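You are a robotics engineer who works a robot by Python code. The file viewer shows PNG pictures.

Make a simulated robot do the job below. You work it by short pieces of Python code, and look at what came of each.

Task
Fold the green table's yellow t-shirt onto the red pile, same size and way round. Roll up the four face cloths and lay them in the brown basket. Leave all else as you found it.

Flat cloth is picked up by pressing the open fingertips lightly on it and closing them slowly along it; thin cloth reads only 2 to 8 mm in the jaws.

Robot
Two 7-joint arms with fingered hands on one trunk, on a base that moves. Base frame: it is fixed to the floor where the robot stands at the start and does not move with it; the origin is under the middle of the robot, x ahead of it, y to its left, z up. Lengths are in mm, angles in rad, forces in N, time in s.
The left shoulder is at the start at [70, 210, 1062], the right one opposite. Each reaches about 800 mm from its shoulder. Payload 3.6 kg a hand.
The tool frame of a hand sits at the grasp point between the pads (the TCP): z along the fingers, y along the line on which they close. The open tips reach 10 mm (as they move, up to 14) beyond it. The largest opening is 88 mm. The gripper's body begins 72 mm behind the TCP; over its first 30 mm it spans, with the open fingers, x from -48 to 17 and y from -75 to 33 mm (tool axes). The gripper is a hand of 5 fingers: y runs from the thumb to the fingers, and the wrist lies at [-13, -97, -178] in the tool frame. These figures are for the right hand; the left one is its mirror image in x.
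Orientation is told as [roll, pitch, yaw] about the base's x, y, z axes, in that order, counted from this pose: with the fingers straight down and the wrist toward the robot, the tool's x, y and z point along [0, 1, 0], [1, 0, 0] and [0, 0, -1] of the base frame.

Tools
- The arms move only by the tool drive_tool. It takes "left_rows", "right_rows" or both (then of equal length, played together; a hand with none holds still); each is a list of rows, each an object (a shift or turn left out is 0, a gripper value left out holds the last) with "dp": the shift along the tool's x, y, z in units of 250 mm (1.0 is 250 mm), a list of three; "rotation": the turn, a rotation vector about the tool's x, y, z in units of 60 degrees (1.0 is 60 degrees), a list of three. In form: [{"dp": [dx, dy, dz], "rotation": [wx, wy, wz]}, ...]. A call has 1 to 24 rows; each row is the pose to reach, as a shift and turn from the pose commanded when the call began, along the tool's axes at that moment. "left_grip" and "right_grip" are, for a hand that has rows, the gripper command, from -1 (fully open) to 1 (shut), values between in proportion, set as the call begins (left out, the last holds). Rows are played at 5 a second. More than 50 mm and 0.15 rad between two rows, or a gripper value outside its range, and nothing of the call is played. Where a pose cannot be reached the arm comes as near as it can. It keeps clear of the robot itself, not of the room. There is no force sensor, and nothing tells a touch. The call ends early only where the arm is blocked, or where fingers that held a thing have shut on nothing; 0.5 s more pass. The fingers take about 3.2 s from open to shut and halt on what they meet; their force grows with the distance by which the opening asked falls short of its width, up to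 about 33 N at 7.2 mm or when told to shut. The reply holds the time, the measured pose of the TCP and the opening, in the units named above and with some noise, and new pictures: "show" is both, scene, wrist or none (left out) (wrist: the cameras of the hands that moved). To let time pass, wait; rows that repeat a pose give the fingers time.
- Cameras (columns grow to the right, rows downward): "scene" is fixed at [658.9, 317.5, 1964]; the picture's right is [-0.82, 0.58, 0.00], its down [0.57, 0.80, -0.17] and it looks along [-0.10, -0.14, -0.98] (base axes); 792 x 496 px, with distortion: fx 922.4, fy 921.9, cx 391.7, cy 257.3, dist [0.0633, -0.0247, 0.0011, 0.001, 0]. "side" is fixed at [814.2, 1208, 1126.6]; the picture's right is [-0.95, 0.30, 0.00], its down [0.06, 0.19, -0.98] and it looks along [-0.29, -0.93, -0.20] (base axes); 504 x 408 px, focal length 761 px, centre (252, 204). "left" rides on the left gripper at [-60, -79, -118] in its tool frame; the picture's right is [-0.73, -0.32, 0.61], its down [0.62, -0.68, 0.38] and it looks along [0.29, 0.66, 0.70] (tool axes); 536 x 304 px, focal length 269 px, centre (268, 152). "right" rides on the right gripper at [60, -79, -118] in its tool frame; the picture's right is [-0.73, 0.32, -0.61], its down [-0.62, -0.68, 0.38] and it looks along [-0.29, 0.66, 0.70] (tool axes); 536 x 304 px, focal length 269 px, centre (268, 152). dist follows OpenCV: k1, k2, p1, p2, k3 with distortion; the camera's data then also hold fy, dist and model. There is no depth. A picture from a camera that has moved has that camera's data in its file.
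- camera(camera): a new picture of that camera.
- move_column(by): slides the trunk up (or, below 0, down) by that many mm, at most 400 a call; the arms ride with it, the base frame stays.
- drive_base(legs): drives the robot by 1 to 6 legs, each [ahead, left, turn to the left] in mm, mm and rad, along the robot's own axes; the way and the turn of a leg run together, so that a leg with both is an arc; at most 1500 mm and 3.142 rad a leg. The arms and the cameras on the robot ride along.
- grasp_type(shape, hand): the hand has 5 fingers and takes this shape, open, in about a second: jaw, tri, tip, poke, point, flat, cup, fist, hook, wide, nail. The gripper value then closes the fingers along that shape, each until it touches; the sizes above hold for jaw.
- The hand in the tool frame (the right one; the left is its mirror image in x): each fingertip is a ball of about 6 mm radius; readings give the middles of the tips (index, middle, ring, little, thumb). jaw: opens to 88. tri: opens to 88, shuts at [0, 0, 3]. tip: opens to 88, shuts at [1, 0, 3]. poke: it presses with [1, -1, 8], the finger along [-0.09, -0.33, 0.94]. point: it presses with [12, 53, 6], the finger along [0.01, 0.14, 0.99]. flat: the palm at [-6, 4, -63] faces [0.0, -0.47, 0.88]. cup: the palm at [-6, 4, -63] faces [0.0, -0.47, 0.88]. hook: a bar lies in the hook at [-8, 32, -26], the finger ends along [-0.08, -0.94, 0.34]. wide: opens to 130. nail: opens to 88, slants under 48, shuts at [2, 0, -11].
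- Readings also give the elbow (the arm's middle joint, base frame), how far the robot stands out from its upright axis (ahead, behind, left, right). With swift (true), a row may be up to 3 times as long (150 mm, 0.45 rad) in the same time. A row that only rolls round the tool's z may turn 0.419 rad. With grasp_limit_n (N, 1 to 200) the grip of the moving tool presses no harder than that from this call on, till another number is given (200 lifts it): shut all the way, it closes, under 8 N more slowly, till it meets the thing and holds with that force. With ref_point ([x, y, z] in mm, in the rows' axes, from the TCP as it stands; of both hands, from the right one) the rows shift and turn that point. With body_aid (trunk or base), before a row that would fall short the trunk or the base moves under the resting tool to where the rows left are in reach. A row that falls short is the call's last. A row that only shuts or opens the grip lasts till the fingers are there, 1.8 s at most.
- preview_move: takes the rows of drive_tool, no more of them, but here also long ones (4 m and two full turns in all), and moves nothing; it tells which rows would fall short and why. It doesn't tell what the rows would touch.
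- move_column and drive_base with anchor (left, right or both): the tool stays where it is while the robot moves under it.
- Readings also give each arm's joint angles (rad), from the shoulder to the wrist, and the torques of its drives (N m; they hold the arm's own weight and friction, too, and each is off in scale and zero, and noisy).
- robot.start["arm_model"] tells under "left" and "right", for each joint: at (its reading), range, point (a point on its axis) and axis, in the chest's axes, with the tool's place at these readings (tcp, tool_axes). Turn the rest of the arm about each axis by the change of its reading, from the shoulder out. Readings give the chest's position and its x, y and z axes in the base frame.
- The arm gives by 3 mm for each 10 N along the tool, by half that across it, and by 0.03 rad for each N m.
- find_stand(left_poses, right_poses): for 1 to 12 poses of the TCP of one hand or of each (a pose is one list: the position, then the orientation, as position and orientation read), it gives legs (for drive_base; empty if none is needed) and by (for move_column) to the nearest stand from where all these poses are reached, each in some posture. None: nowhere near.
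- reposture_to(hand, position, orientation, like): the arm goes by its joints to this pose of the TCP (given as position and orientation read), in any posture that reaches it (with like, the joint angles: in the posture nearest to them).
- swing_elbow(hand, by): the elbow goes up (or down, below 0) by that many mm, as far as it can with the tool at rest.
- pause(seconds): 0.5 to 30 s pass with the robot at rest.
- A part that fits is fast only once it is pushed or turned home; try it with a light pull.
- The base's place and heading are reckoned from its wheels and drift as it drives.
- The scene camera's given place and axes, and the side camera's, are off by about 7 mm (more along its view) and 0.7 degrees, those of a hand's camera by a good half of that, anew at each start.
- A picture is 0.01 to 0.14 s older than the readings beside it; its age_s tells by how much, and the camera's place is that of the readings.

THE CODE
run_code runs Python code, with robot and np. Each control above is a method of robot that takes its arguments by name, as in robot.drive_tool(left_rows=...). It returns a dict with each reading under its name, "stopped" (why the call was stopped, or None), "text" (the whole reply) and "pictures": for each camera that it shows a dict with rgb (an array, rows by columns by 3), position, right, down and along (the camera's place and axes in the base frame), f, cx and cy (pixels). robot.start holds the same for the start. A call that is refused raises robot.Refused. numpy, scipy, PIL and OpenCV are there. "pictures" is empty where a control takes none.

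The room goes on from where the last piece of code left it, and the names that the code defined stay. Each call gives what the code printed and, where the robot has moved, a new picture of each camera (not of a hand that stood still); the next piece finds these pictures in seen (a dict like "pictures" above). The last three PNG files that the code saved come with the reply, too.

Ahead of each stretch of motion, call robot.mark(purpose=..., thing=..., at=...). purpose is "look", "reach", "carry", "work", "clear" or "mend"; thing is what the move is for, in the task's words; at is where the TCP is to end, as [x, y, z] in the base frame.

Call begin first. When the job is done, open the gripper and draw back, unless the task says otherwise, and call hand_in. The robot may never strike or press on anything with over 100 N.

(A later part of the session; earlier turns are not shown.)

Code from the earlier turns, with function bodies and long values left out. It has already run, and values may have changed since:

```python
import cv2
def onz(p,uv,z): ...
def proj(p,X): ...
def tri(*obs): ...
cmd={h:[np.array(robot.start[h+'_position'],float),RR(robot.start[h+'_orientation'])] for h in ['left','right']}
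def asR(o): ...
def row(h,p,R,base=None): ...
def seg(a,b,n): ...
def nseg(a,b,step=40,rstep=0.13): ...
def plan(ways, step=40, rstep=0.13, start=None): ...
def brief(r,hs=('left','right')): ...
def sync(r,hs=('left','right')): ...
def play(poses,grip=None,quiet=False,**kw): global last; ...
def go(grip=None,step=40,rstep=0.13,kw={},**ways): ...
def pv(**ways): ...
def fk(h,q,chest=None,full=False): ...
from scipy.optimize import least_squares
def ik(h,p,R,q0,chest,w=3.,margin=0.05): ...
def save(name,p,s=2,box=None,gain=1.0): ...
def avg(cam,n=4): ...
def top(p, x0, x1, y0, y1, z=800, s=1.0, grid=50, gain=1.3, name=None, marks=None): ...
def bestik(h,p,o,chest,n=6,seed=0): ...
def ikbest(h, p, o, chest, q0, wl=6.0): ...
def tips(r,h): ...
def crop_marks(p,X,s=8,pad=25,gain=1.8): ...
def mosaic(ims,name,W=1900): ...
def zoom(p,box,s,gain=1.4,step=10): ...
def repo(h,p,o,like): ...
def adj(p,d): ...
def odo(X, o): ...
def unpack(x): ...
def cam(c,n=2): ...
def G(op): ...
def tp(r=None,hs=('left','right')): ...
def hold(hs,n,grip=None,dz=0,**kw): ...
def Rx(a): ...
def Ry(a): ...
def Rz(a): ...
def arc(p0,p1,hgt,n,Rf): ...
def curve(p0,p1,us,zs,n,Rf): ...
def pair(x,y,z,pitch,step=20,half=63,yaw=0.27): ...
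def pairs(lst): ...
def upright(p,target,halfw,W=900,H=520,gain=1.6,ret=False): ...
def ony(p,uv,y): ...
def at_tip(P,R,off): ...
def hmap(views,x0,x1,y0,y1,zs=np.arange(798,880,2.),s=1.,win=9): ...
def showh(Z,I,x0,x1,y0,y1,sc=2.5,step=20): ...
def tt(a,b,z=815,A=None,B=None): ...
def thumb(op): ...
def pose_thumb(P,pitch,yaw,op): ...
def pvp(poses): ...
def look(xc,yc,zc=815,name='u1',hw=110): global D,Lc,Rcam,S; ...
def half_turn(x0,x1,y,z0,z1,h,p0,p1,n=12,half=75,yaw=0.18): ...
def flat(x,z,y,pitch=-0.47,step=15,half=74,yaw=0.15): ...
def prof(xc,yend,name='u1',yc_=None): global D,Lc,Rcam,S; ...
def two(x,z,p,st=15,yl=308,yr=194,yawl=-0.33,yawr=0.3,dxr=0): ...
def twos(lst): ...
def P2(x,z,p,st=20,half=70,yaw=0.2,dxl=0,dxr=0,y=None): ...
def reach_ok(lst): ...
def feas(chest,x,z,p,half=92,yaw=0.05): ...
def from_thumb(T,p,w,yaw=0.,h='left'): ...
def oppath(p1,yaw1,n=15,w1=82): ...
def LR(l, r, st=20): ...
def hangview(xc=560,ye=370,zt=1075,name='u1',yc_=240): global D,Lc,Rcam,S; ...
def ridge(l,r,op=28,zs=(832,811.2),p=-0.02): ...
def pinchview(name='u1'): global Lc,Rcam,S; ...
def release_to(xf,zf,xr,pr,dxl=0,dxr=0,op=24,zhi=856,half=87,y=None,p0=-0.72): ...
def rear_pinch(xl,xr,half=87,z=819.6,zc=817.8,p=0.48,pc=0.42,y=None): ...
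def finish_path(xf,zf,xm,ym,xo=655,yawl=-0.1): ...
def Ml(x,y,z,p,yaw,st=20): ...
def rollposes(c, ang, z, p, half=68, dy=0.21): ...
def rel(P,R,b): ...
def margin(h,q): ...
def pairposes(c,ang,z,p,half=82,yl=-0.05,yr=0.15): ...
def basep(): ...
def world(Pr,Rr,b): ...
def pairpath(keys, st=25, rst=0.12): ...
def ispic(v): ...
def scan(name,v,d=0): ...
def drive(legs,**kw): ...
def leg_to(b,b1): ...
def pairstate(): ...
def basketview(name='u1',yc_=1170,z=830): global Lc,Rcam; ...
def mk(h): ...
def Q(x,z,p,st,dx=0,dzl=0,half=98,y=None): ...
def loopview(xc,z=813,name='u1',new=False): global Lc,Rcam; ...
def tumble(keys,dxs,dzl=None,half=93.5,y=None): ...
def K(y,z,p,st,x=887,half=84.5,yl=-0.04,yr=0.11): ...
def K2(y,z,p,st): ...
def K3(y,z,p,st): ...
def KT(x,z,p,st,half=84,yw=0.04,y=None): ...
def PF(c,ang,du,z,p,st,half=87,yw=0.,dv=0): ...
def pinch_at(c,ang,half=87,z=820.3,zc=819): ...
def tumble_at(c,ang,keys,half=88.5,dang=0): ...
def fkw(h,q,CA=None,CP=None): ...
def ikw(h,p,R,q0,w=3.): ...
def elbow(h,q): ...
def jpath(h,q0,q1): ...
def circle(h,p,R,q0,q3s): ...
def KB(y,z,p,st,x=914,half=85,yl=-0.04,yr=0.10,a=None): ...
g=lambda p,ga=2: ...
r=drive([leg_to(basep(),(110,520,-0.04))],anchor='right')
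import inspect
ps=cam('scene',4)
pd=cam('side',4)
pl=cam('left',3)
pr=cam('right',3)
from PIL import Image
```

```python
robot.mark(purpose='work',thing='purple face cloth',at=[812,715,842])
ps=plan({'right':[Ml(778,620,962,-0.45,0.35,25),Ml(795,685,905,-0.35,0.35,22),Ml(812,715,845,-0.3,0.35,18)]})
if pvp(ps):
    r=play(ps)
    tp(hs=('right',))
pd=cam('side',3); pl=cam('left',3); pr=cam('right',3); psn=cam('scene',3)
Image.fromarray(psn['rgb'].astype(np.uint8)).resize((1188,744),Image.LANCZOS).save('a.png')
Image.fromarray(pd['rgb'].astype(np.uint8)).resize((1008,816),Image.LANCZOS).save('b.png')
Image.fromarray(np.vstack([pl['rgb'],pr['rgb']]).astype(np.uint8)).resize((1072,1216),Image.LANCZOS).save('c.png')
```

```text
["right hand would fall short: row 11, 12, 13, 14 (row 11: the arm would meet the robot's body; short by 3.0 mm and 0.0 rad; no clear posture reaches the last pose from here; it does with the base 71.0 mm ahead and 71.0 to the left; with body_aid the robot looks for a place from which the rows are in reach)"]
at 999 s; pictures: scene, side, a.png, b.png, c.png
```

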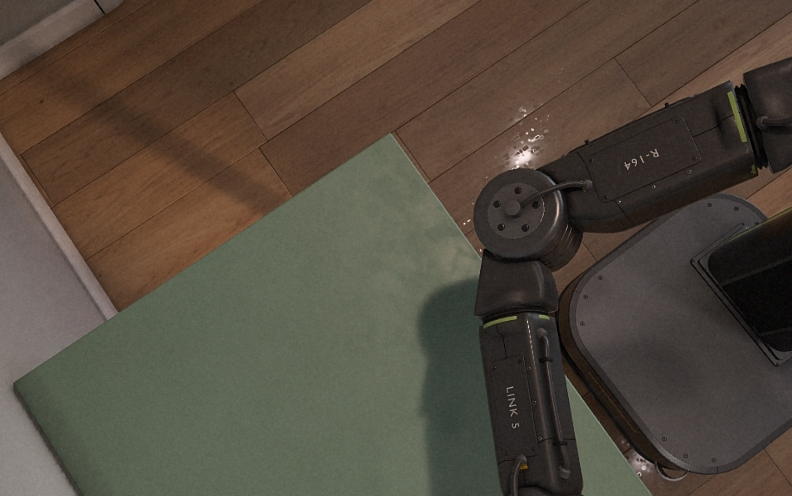

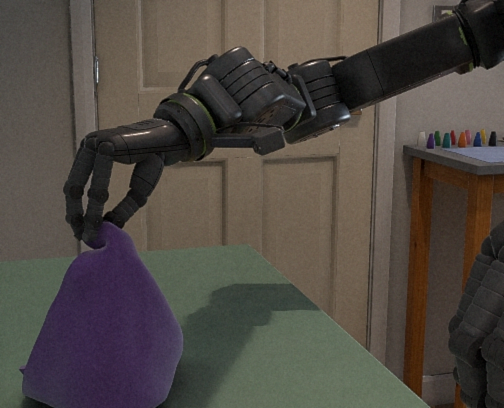

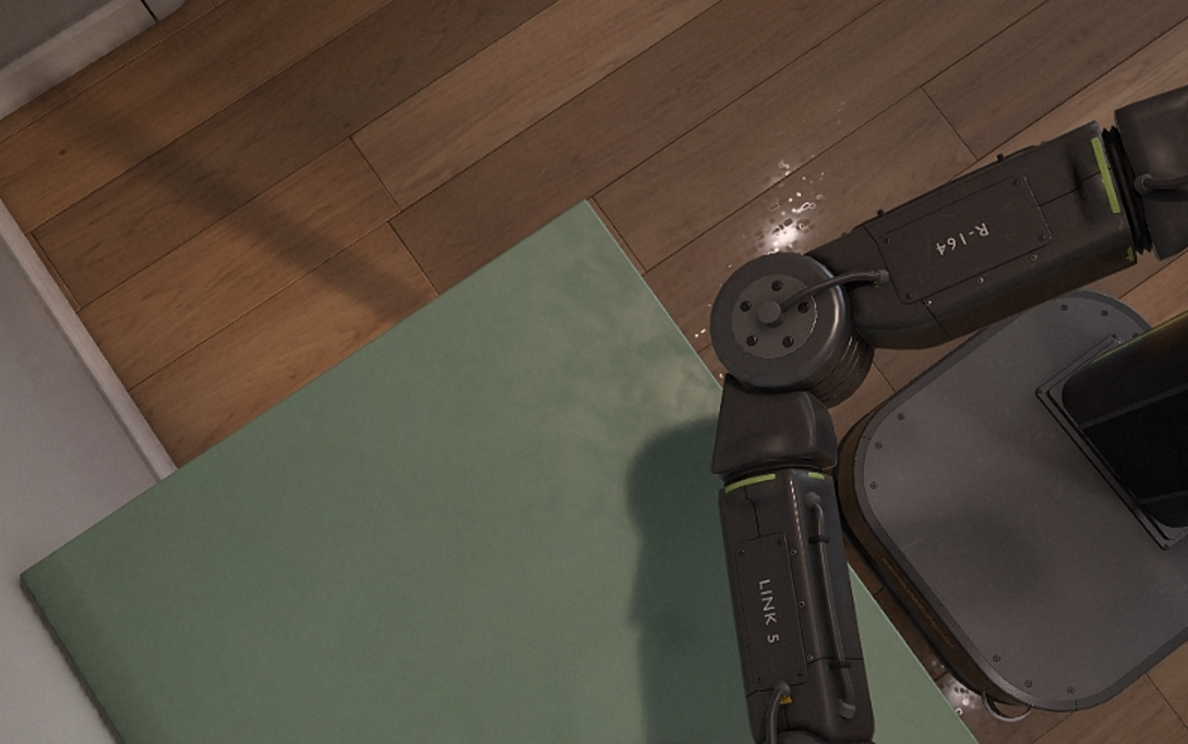

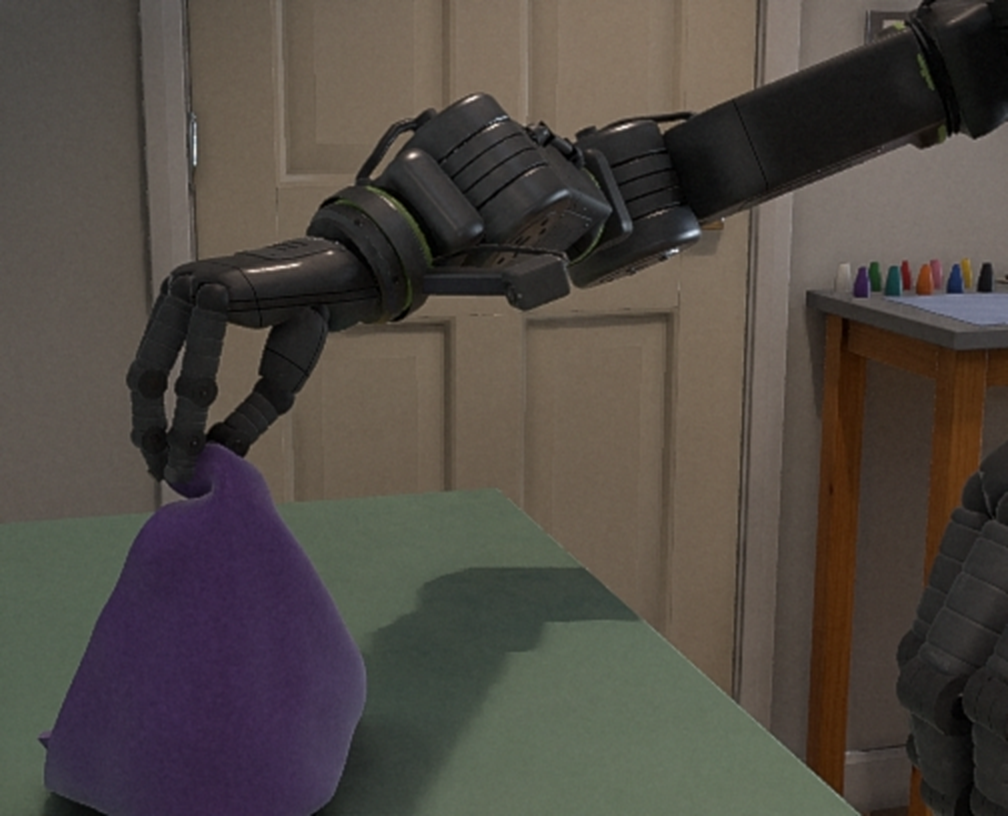

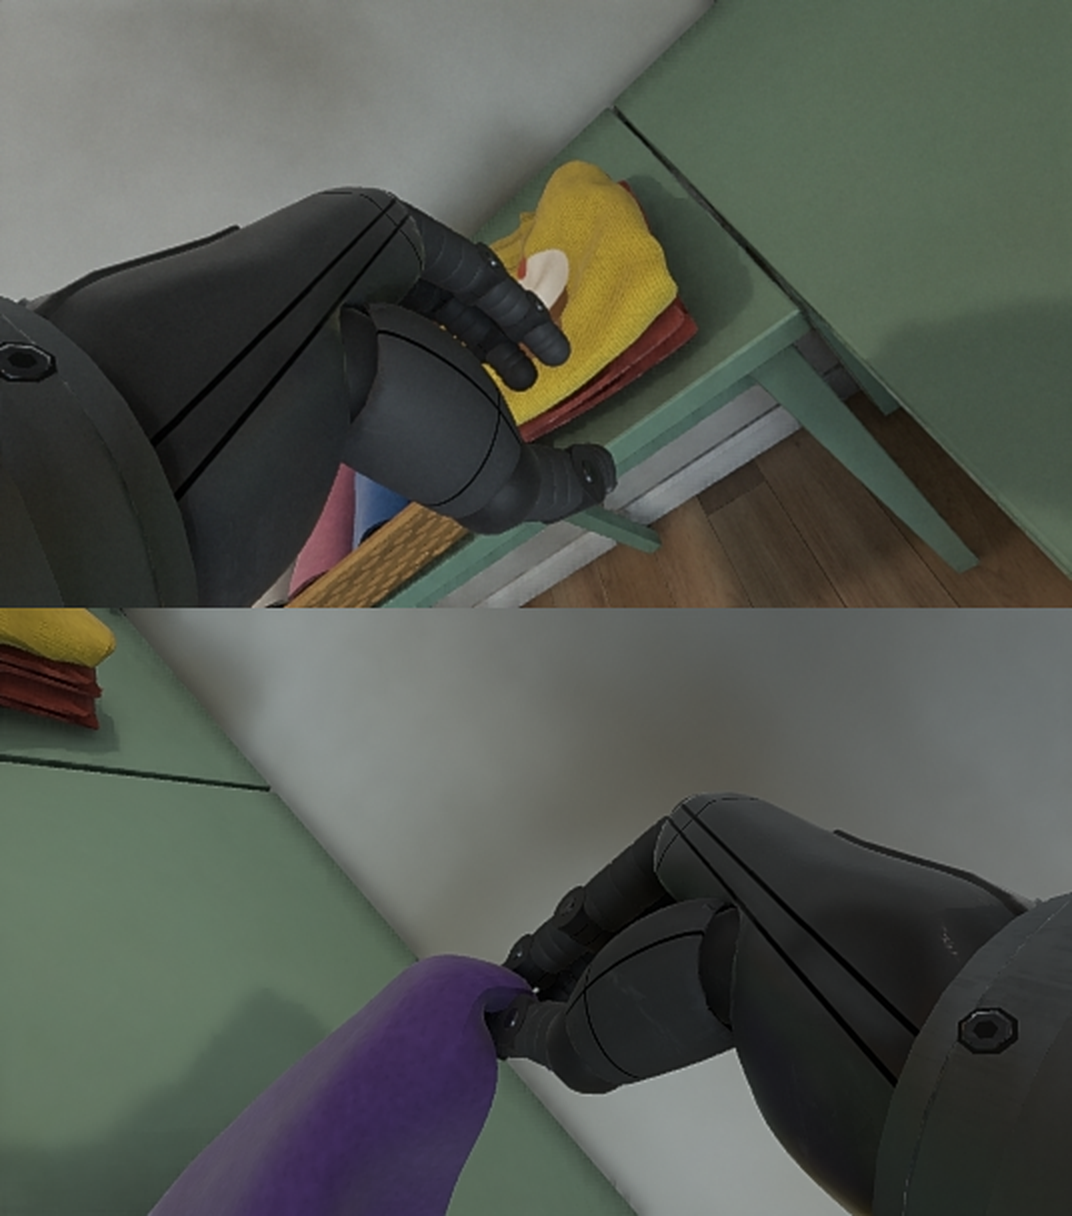

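```python
ps=plan({'right':[Ml(775,620,962,-0.45,0.5,25),Ml(778,685,905,-0.35,0.62,22),Ml(782,718,845,-0.3,0.7,18)]})
if pvp(ps):
    r=play(ps)
    tp(hs=('right',))
    pd=cam('side',3); pl=cam('left',3); pr=cam('right',3); psn=cam('scene',3)
    Image.fromarray(np.vstack([pl['rgb'],pr['rgb']]).astype(np.uint8)).resize((1072,1216),Image.LANCZOS).save('c.png')
```

```text
["right hand would fall short: row 12, 13 (row 12: the arm would meet the robot's body; short by 10.0 mm and 0.017 rad; the last pose is in reach with the trunk moved by -100.0 mm; with body_aid the robot looks for a place from which the rows are in reach)"]
at 999 s; pictures: scene, side
```

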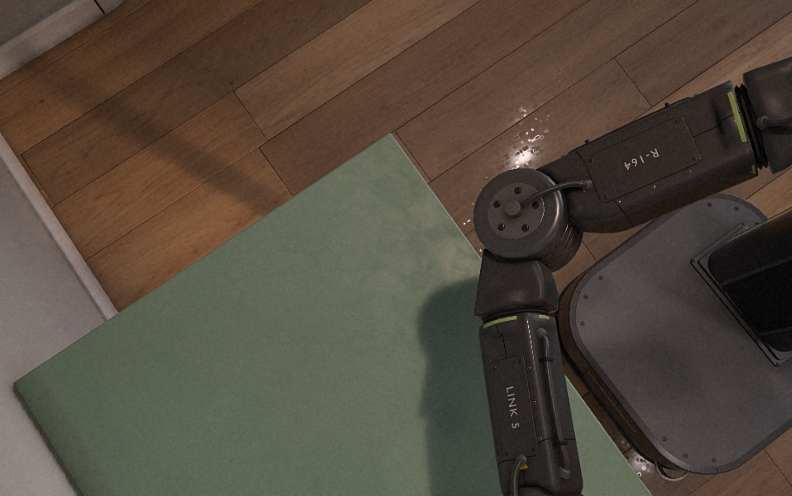

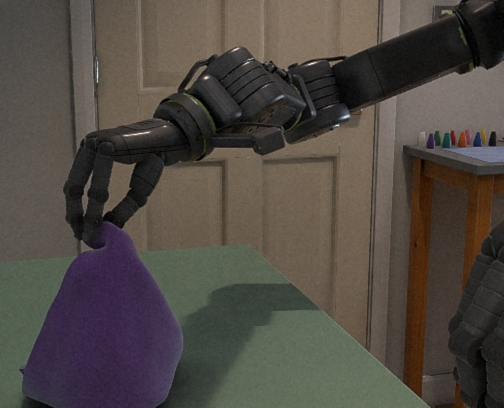

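```python
b=basep(); print(b)
```

```text
[110.1  520.5   -0.04]
at 999 s; pictures: none, as the robot has not moved
```

```python
robot.mark(purpose='work',thing='purple face cloth',at=[790,730,845])
b=basep()
drive([leg_to(b,(118,640,-0.04))])
print(cmd['right'][0],cmd['left'][0])
ps=plan({'right':[Ml(786,690,915,-0.38,0.42,22),Ml(790,730,848,-0.3,0.45,18)]})
if pvp(ps):
    r=play(ps)
    tp(hs=('right',))
pl=cam('left',3); pr=cam('right',3)
Image.fromarray(np.vstack([pl['rgb'],pr['rgb']]).astype(np.uint8)).resize((1072,1216),Image.LANCZOS).save('c.png')
```

```text
base [120.1, 642.0, -0.033] stopped None t 1000.7
[784.7 636.4 972.6] [ 648.8 1018.4  973.2]
  right [789.9, 728.9, 848.4] [0.002, -0.305, 0.448] open 0.0 elbow [455.9, 448.0, 1033.0] q [1.087, 0.0, -1.318, 0.941, 0.456, -0.649, 0.738]
  t 1003.0 stopped None chest [121.0, 643.7, 1169.1]
   right tool tips [[6.0, 3.5, 3.3], [-8.6, 3.0, 4.8], [-23.2, -1.7, 0.6], [-36.5, 0.1, -11.6], [0.3, -9.2, 2.5]] 
      z bottoms [840.3 838.7 841.3 853.4 837.3] tq [13.78, -2.49, 3.94, 3.37, -0.28, 0.46, 0.07]
at 1003 s; pictures: scene, right, left, side, c.png
```

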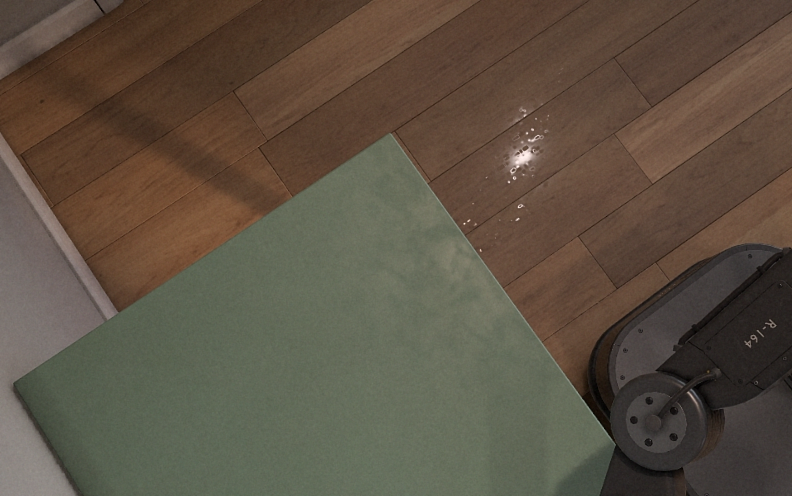

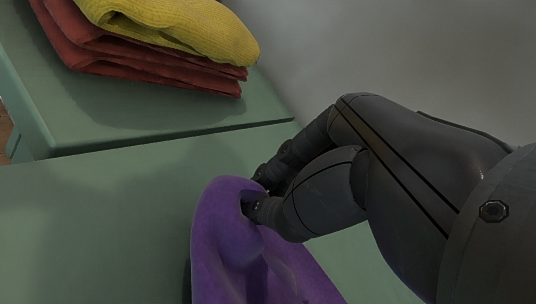

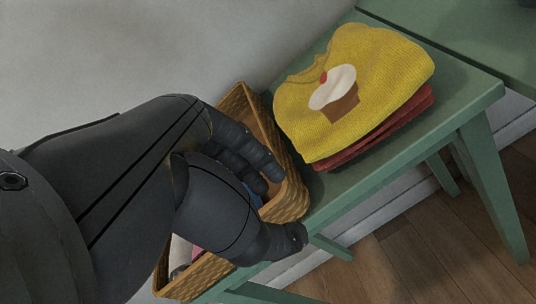

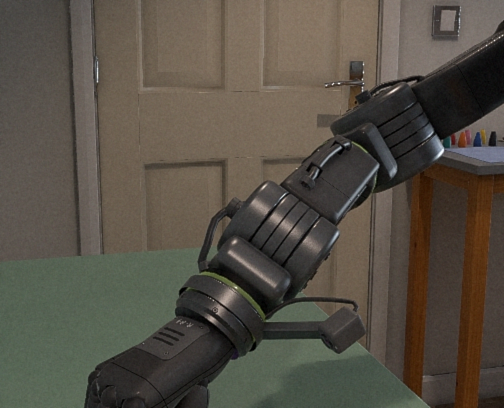

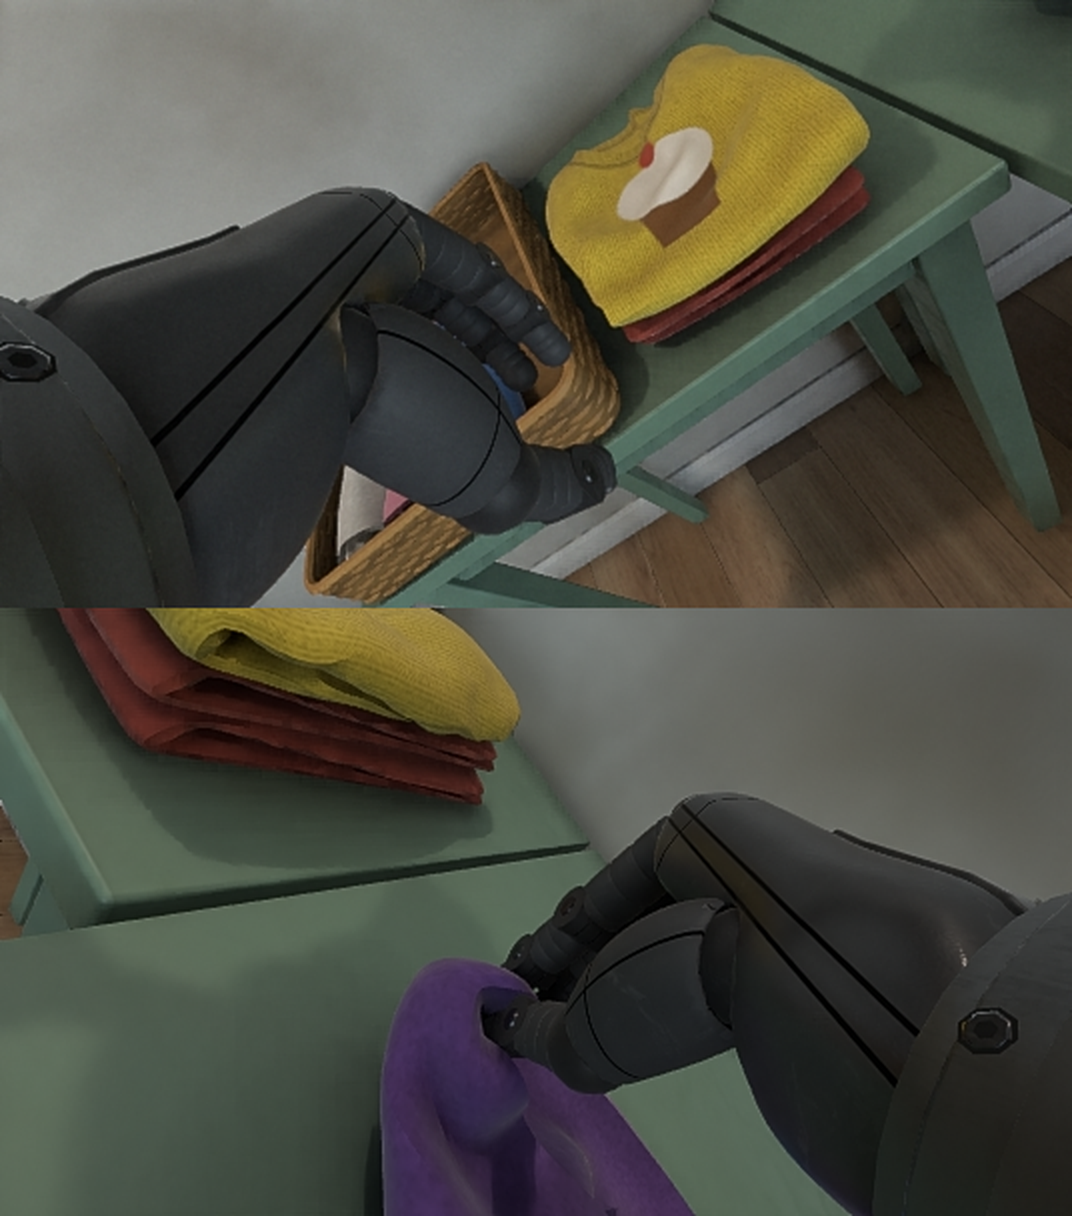

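```python
robot.mark(purpose='clear',thing='purple face cloth',at=[700,470,985])
ps=plan({'right':[Ml(790,733,842,-0.3,0.45,10)]})
ps['right']=ps['right']*3
r=play(ps,{'right':G(30)},quiet=True)
ps=plan({'right':[Ml(787,728,890,-0.25,0.42,25),Ml(760,640,965,-0.15,0.25,40),Ml(700,470,990,-0.05,0.0,45)],
         'left':[Ml(649,1000,975,-0.15,-0.04,25),Ml(652,930,980,-0.1,-0.04,40),Ml(670,800,990,-0.05,-0.04,45)]})
if pvp(ps):
    r=play(ps)
pl=cam('left',3); pr=cam('right',3)
a=top(pl,560,1040,300,820,802,1.5,gain=1.6); b=top(pr,560,1040,300,820,802,1.5,gain=1.6)
mosaic([a,b],'c.png')
```

```text
right [699.5, 468.1, 989.3] [0.003, -0.049, 0.0] open 29.6 elbow [411.0, 224.0, 1152.0] q [1.508, 0.785, -1.491, 1.829, 0.93, -1.257, 1.094]
  left [669.5, 798.0, 990.8] [0.0, -0.051, -0.037] open 27.7 elbow [412.0, 1062.0, 1213.0] q [1.843, 0.885, -1.899, 2.019, 0.991, -1.131, 1.311]
  t 1007.6 stopped None chest [121.1, 641.5, 1163.9]
at 1008 s; pictures: scene, right, left, side, c.png.png
```

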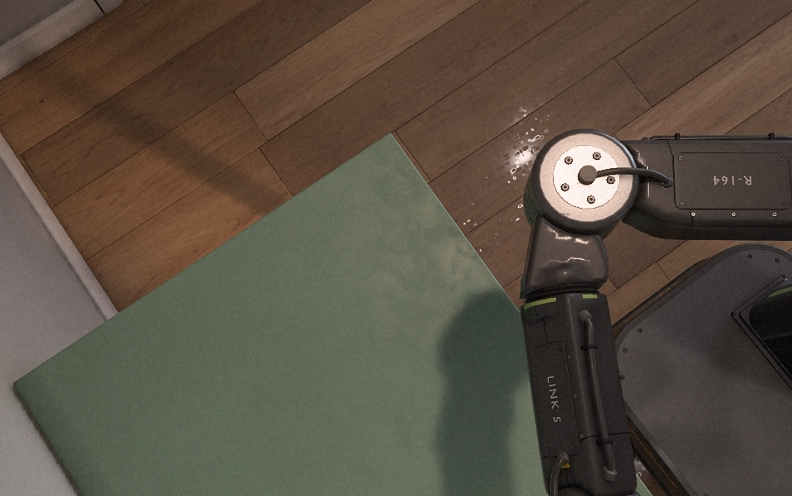

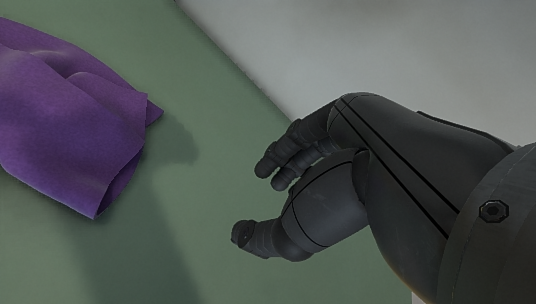

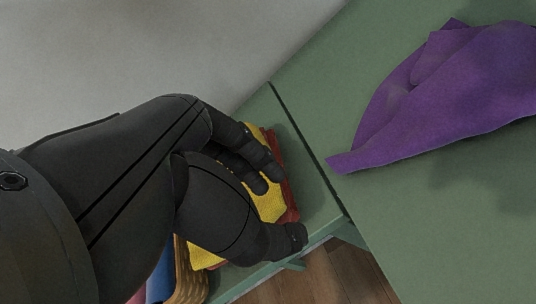

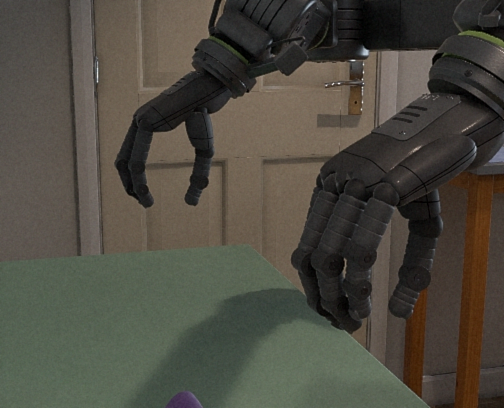

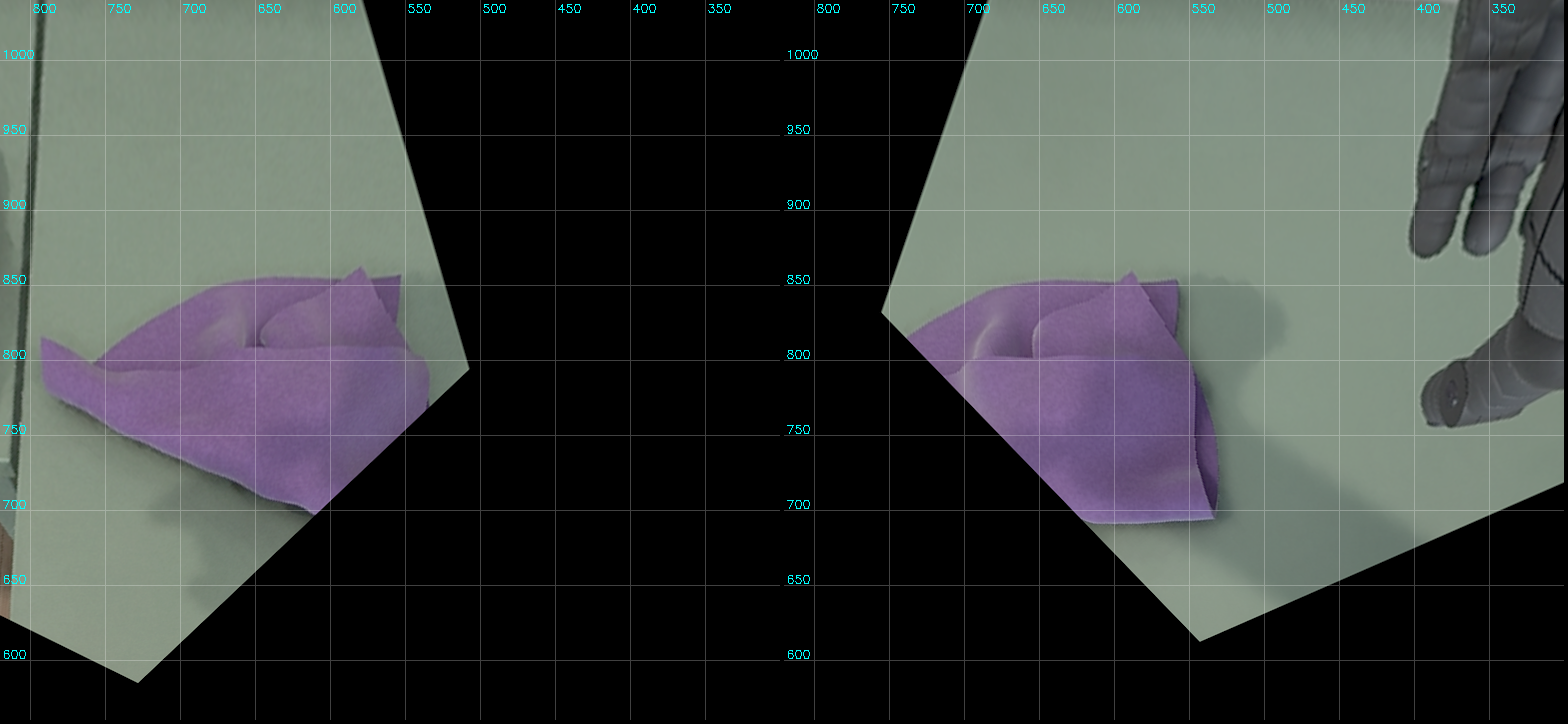

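```python
pl=cam('left',6); pr=cam('right',6)
PL5,PR5=pl,pr
a=upright(pl,(780,660,810),170,1000,700,gain=2.0); b=upright(pr,(780,620,810),170,1000,700,gain=2.0)
mosaic([a,b],'a',W=2000)
a=top(pl,660,900,500,820,815,3,gain=2.0,grid=20); b=top(pr,660,900,500,820,815,3,gain=2.0,grid=20)
mosaic([a,b],'b',W=2000)
```

```text
at 1008 s; pictures: a.png, b.png
```

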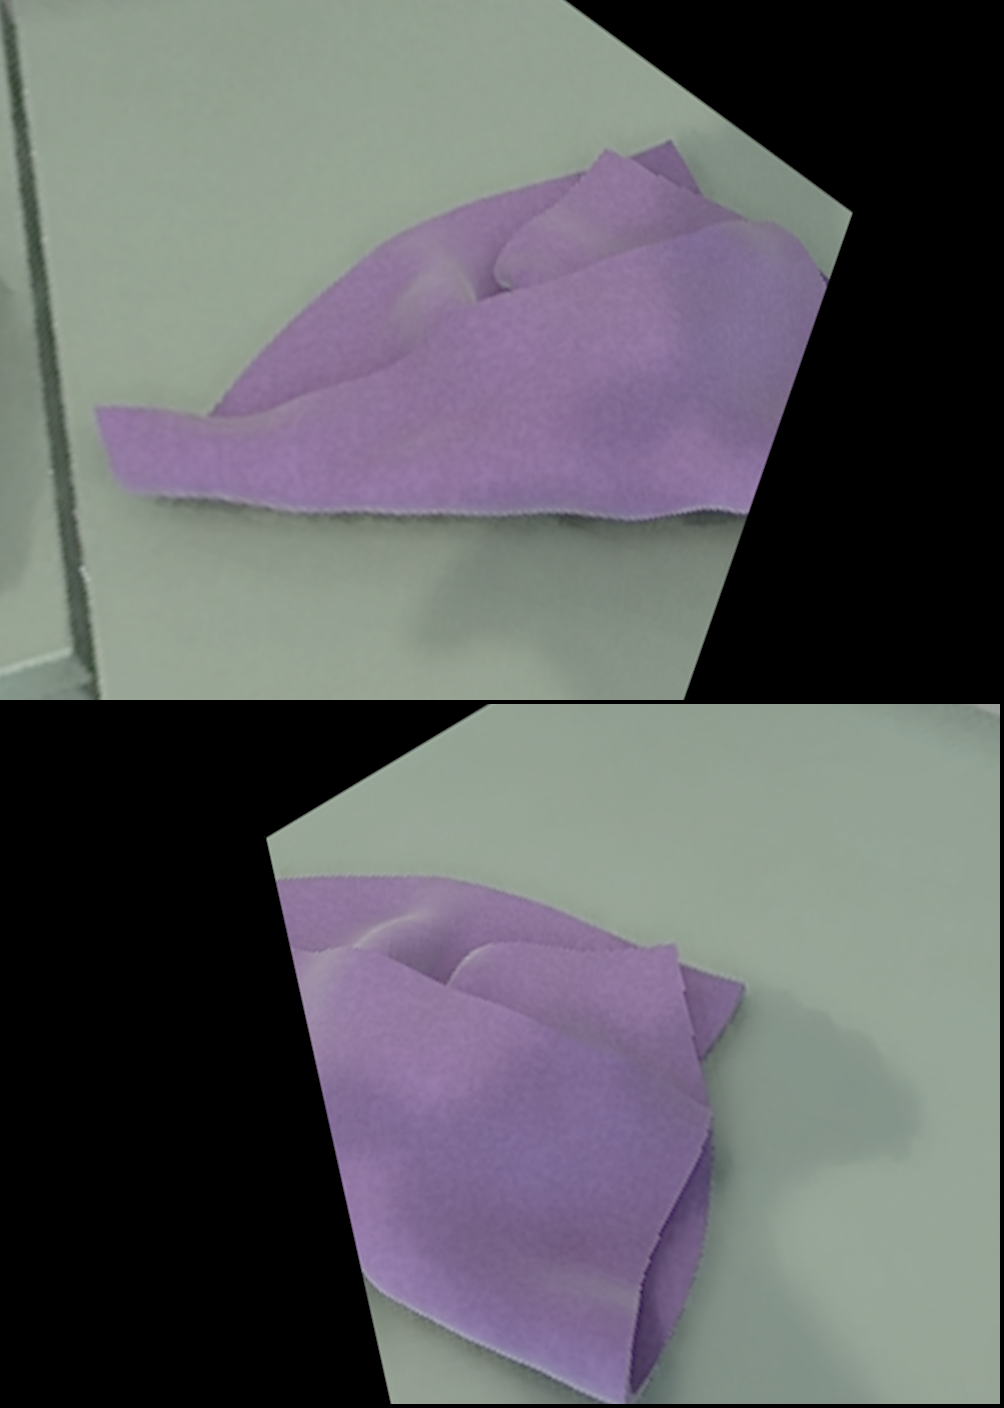

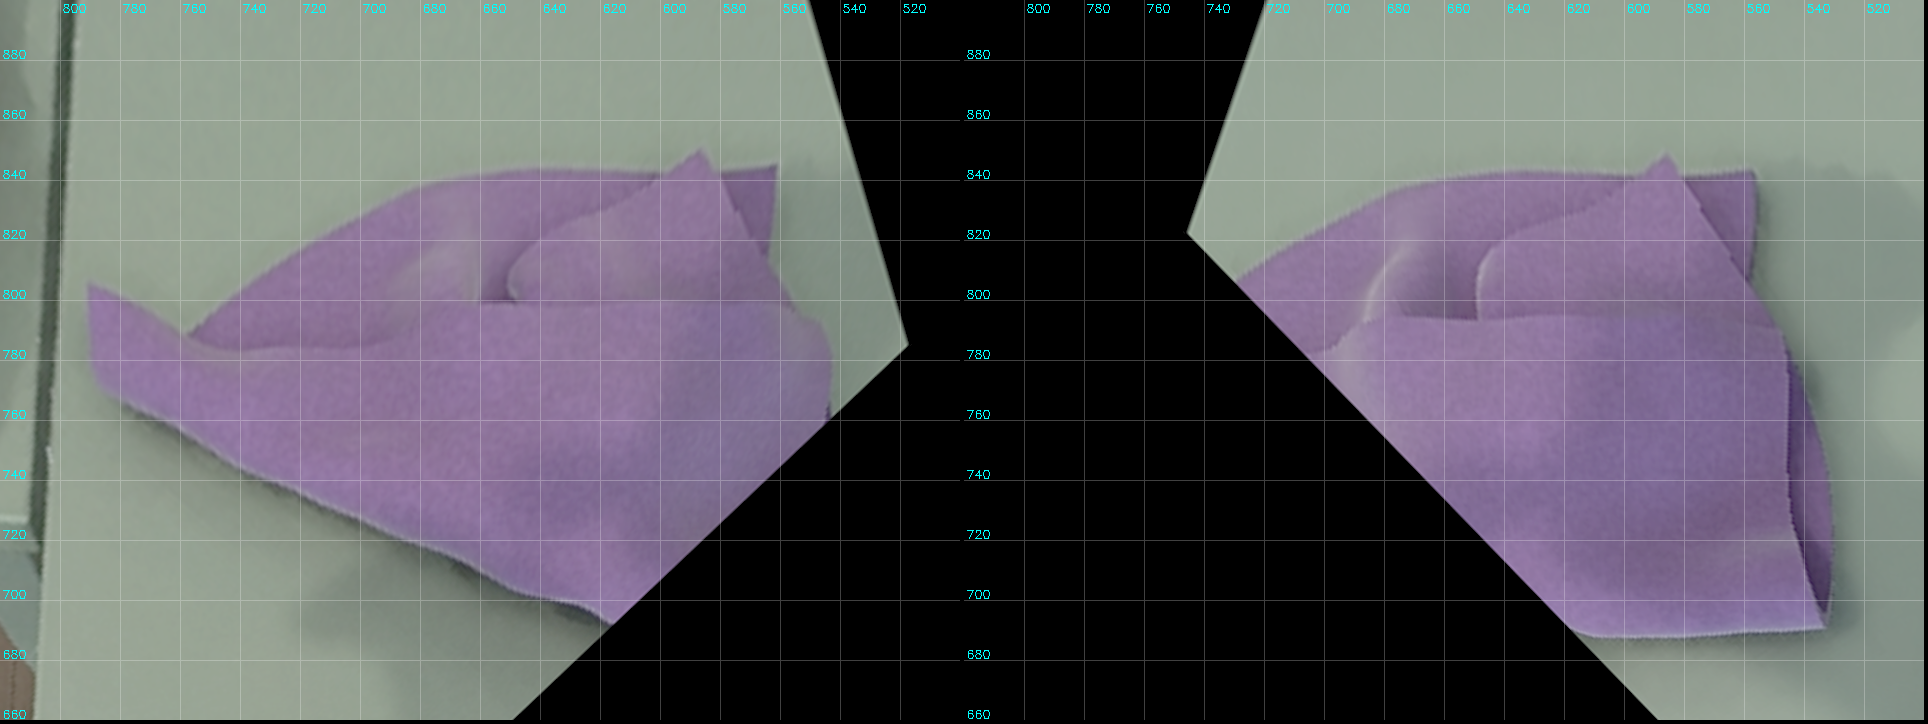

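```python
Z,I=hmap([pl,pr],680,880,520,740,zs=np.arange(798,880,2.))
mosaic(showh(Z,I,680,880,520,740,sc=4,step=10),'a')
# corners from the upright pictures
_,vl=upright(pl,(780,660,810),170,1000,700,ret=True); _,vr=upright(pr,(780,620,810),170,1000,700,ret=True)
print('C2',tri((vl,(607,150)),(vr,(675,945-704))))
print('F',tri((vl,(671,141)),(vr,(745,986-704))))
print('H?',tri((vl,(828,280)),(vr,(711,1112-704))))
print('H2?',tri((vl,(770,222)),(vr,(711,1112-704))))
print('edge',tri((vl,(470,302)),(vr,(358,948-704))))
for z in (802,810,820,830,840):
    print(z,onz(vr,(711,1112-704),z),onz(vl,(96,407),z),onz(vl,(828,280),z))
Image.fromarray(g(pl)['rgb'] if isinstance(g(pl),dict) else g(pl)).crop((300,0,536,200)).resize((1180,1000),Image.BICUBIC).save('b.png')
```

```text
C2 (array([850.12, 585.79, 813.34]), [array([0.5, 1.2]), array([ 0.4, -1.3])])
F (array([849.18, 557.4 , 808.29]), [array([0.8, 2. ]), array([ 0.7, -2.3])])
H? (array([768.15, 546.69, 826.3 ]), [array([-11.9, -33.5]), array([-16.7,  36.9])])
H2? (array([791.09, 548.1 , 814.87]), [array([1.4, 2.9]), array([ 1.1, -3.4])])
edge (array([777.3 , 670.63, 842.31]), [array([1.8, 4. ]), array([ 1.1, -4. ])])
802 [797.73 548.82 802.  ] [815.43 792.34 802.  ] [768.76 534.53 802.  ]
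810 [792.76 548.26 810.  ] [809.24 791.04 810.  ] [763.8 540.  810. ]
820 [786.53 547.55 820.  ] [801.51 789.4  820.  ] [757.6  546.85 820.  ]
830 [780.31 546.85 830.  ] [793.78 787.77 830.  ] [751.41 553.69 830.  ]
840 [774.09 546.14 840.  ] [786.04 786.13 840.  ] [745.21 560.54 840.  ]
at 1008 s; pictures: a.png, b.png
```

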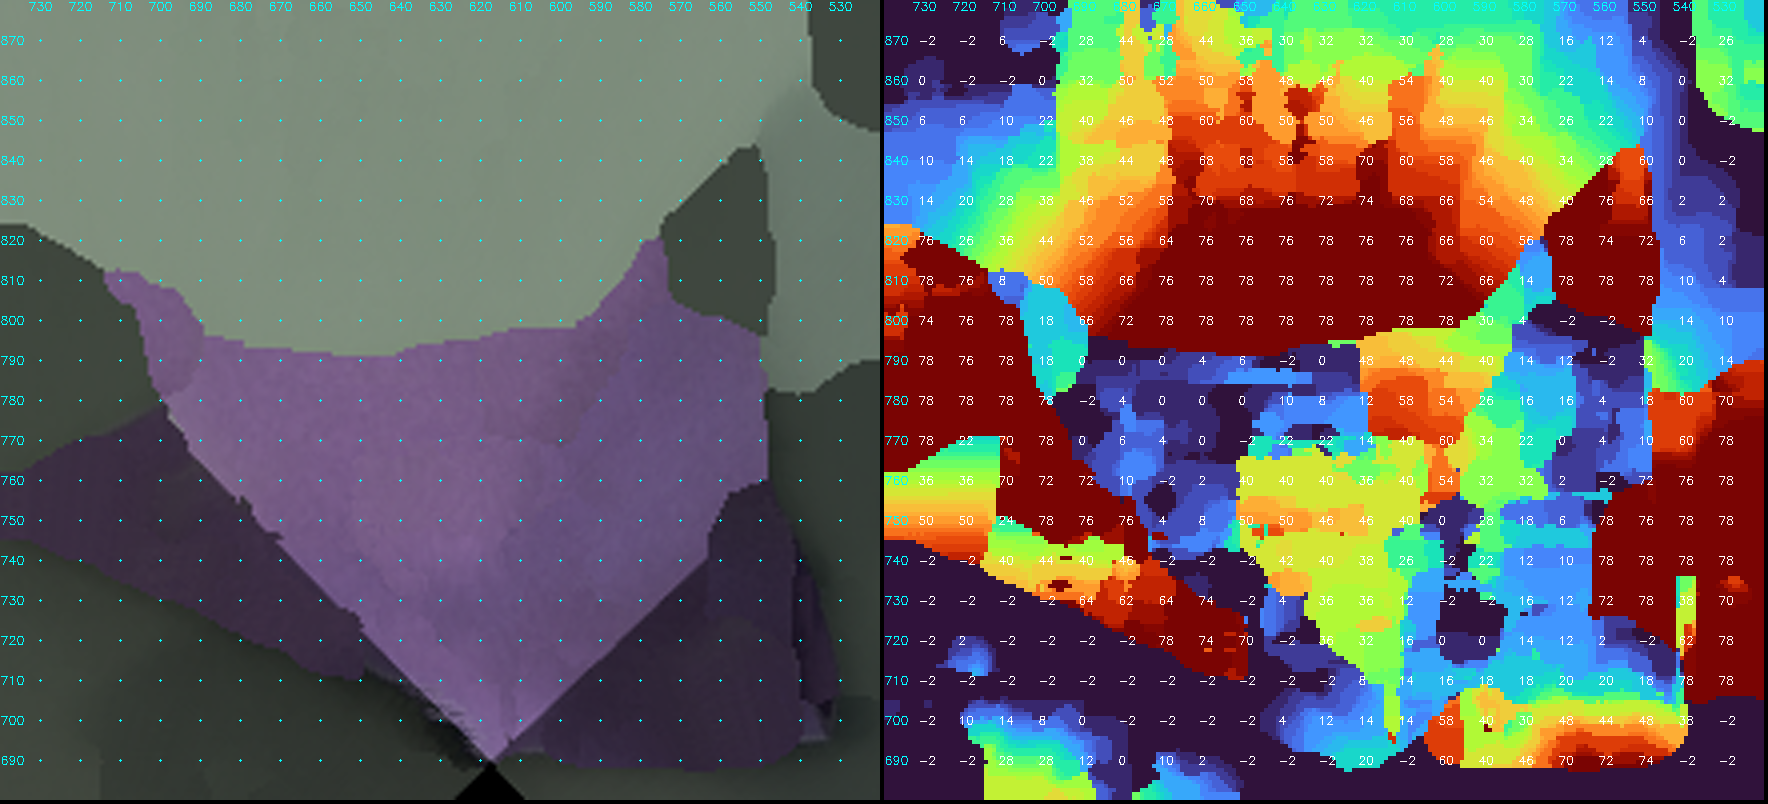

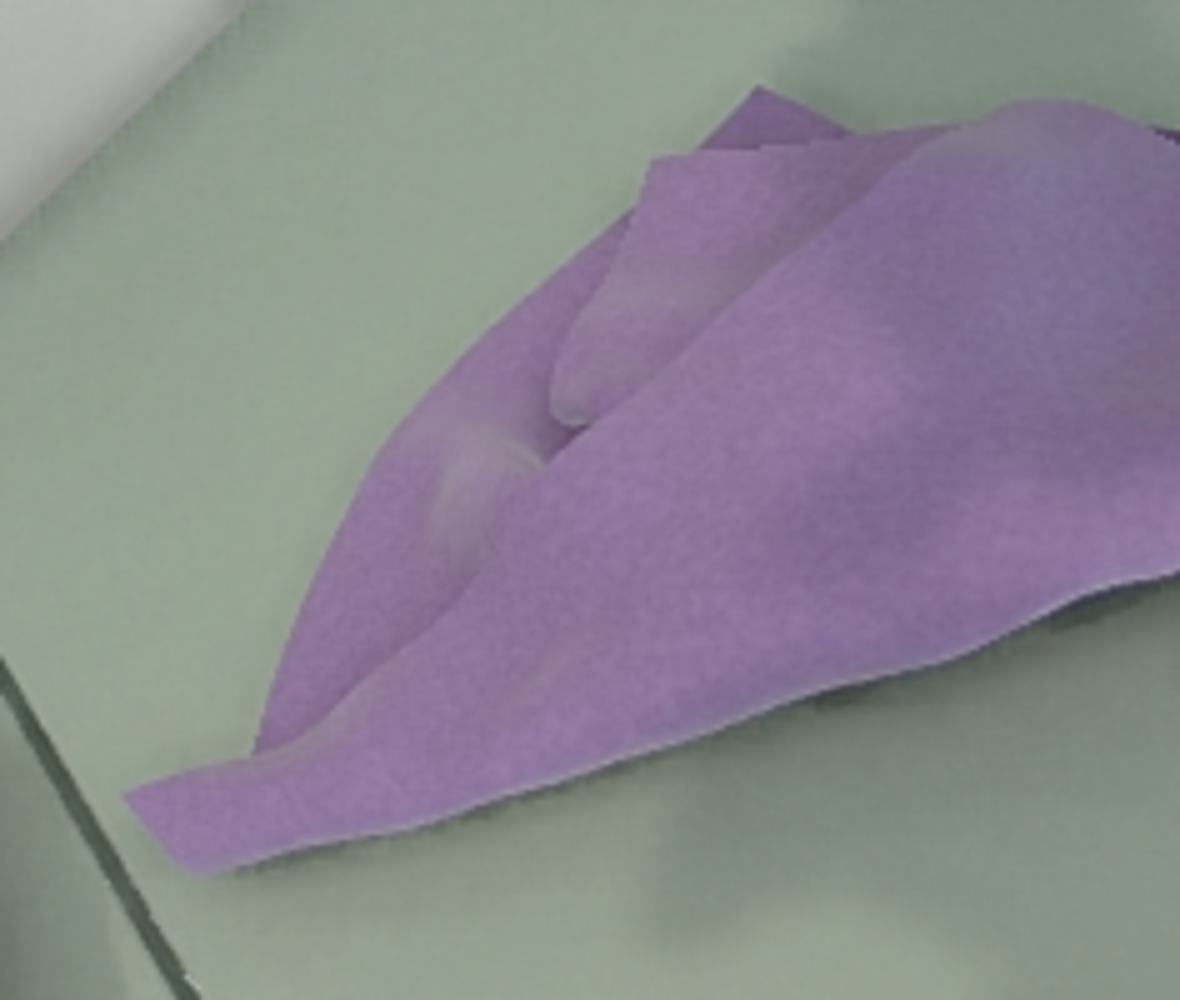

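```python
pd=cam('side',6)
im=pd['rgb'].astype(np.uint8).copy()
im=(255*(im/255.)**(1/1.8)).astype(np.uint8)
im=cv2.resize(im,None,fx=3,fy=3,interpolation=cv2.INTER_CUBIC)
for h in ('left','right'):
    for m in mk(h):
        u,v=proj(pd,m)[0]; cv2.circle(im,(int(u*3+1),int(v*3+1)),4,(255,0,0),1)
for z in range(800,860,10):
    X=onz(vl,(96,407),z);u,v=proj(pd,X)[0];print(z,X,u,v)
for z in range(800,870,10):
    X=onz(vl,(470,302),z);u,v=proj(pd,X)[0];print(z,X,u,v)
Image.fromarray(im[400:]).save('a.png')
for yaw in (0.8,1.0,1.2,1.4):
    ps=plan({'right':[Ml(715,490,860,-0.55,yaw,60),Ml(750,562,822,-0.6,yaw,30)]})
    print(yaw,pvp(ps))
```

```text
800 [816.97 792.67 800.  ] 34.08904363816956 614.2929303993942
810 [809.24 791.04 810.  ] 46.728147705299904 594.8594273194362
820 [801.51 789.4  820.  ] 59.2708422043539 575.5741606673294
830 [793.78 787.77 830.  ] 71.71822604506818 556.4354407927913
840 [786.04 786.13 840.  ] 84.0713814993874 537.4416036273046
850 [778.31 784.5  850.  ] 96.33137451515194 518.591010201799
800 [810.86 659.02 800.  ] 37.21211271982261 488.0532795074968
810 [803.33 661.75 810.  ] 47.05387666224652 476.3918253591378
820 [795.8  664.49 820.  ] 56.97923010759797 464.63132644996364
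830 [788.26 667.22 830.  ] 66.98924252939264 452.77051556645097
840 [780.73 669.95 840.  ] 77.08500172358069 440.80810378491987
850 [773.2  672.68 850.  ] 87.26761420261516 428.74278000460515
860 [765.66 675.42 860.  ] 97.5382055997336 416.5732104686251
0.8 True
1.0 True
1.2 True
['right hand would fall short: row 15 (row 15: the arm is stretched; short by 10.0 mm and 0.0 rad; the last pose is in reach with the trunk moved by -50.0 mm; with body_aid the robot looks for a place from which the rows are in reach)']
1.4 False
at 1008 s; pictures: scene, side, a.png
```

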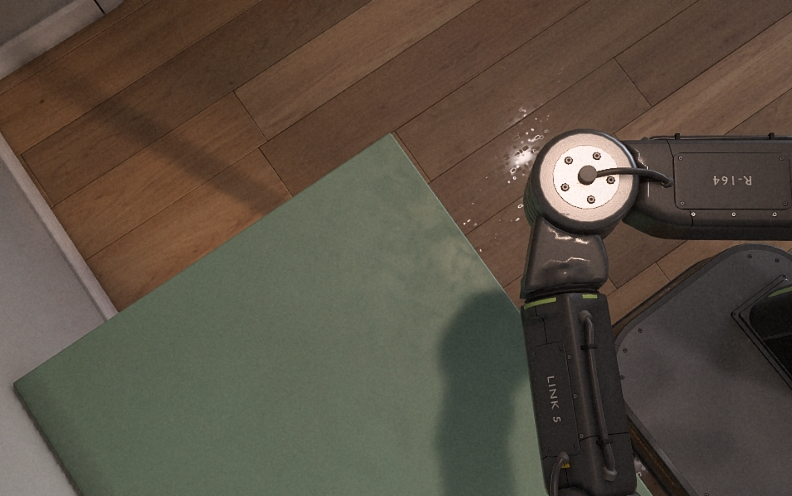

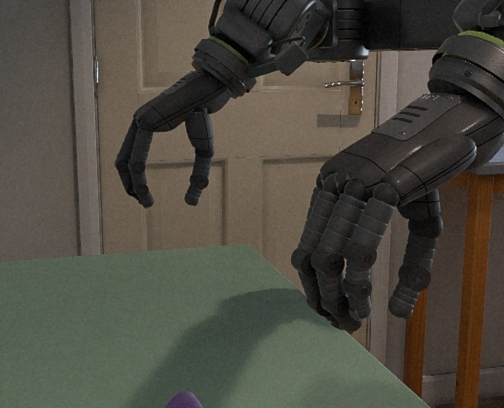

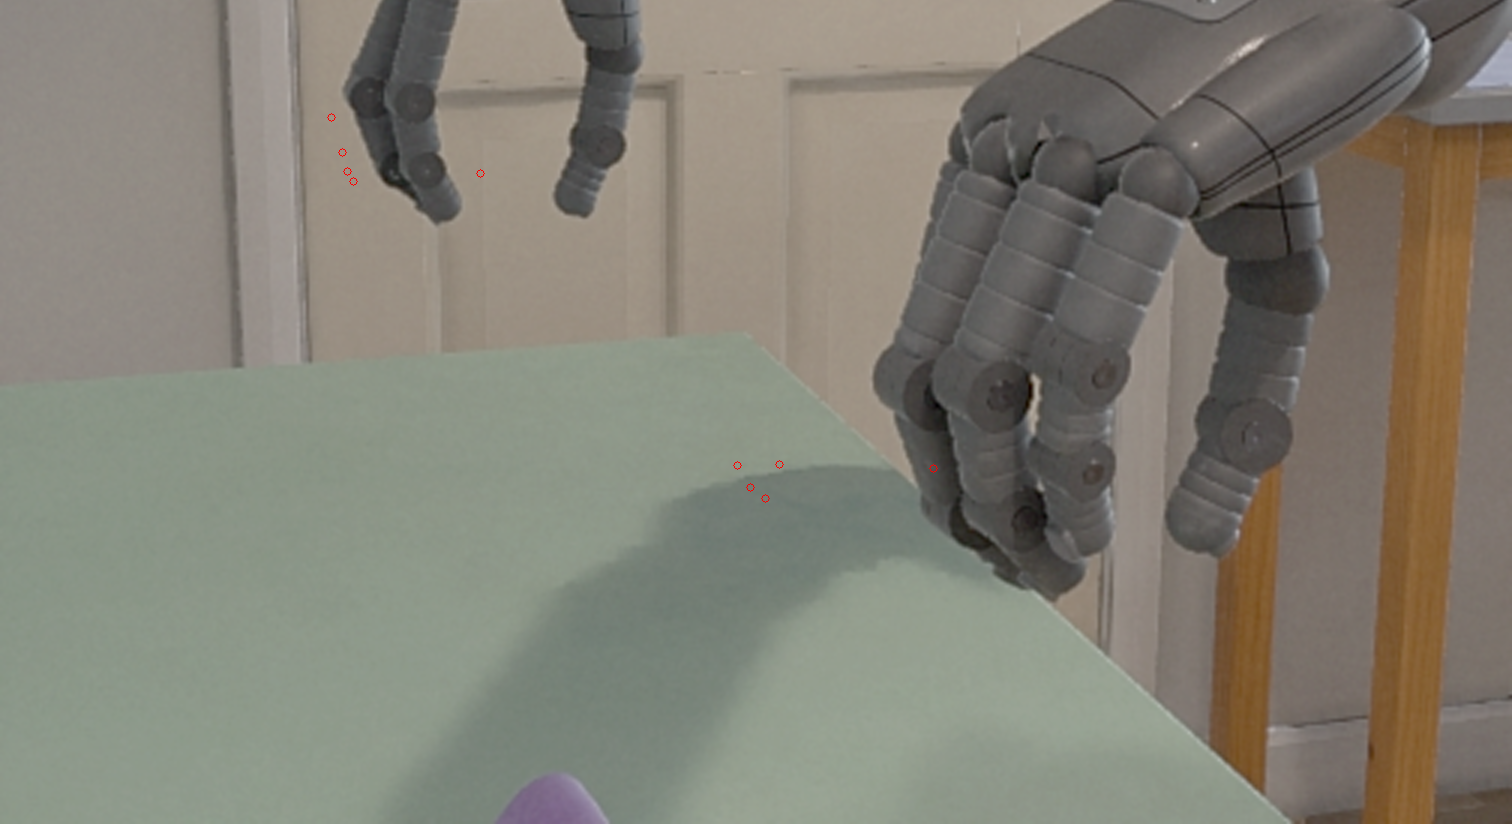

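```python
ml,mr=np.array(mk('left')),np.array(mk('right'))
Xs=np.array([mr[4],mr[0],ml[4],ml[3]]); uv=np.array([(192.0,199.5),(147,201.3),(401.3,309),(360.7,311.3)])
def shifted(p,d):
    q=dict(p);Rm=Rz(d[2]);c0=np.array([700,600,0.])
    q['position']=Rm@(np.array(p['position'])-c0)+c0+np.array([d[0],d[1],d[3]])
    for k in ('right','down','along'): q[k]=Rm@np.array(p[k])
    return q
sol=least_squares(lambda d:np.r_[(proj(shifted(pd,d),Xs)-uv).ravel(),d[3]*0.5],[0,0,0,0]);print(sol.x,sol.fun)
pds=shifted(pd,sol.x)
for y in (560,600,640,680,720,760):
    print(y,ony(pds,(184,391.5),y),ony(pds,(166,407),y),ony(pds,(202,407),y))
```

```text
[ 23.69 -51.29  -0.04  -0.75] [-0.79 -0.98  0.83  0.84 -0.18  0.23  0.13 -0.06 -0.37]
560 [711.18 560.   838.43] [727.01 560.   826.76] [695.42 560.   821.58]
600 [721.39 600.   858.29] [736.13 600.   847.41] [706.71 600.   842.59]
640 [731.6  640.   878.14] [745.26 640.   868.07] [718.  640.  863.6]
680 [741.81 680.   898.  ] [754.39 680.   888.72] [729.29 680.   884.61]
720 [752.02 720.   917.85] [763.51 720.   909.38] [740.58 720.   905.62]
760 [762.23 760.   937.71] [772.64 760.   930.03] [751.87 760.   926.63]
at 1008 s; pictures: none, as the robot has not moved
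```

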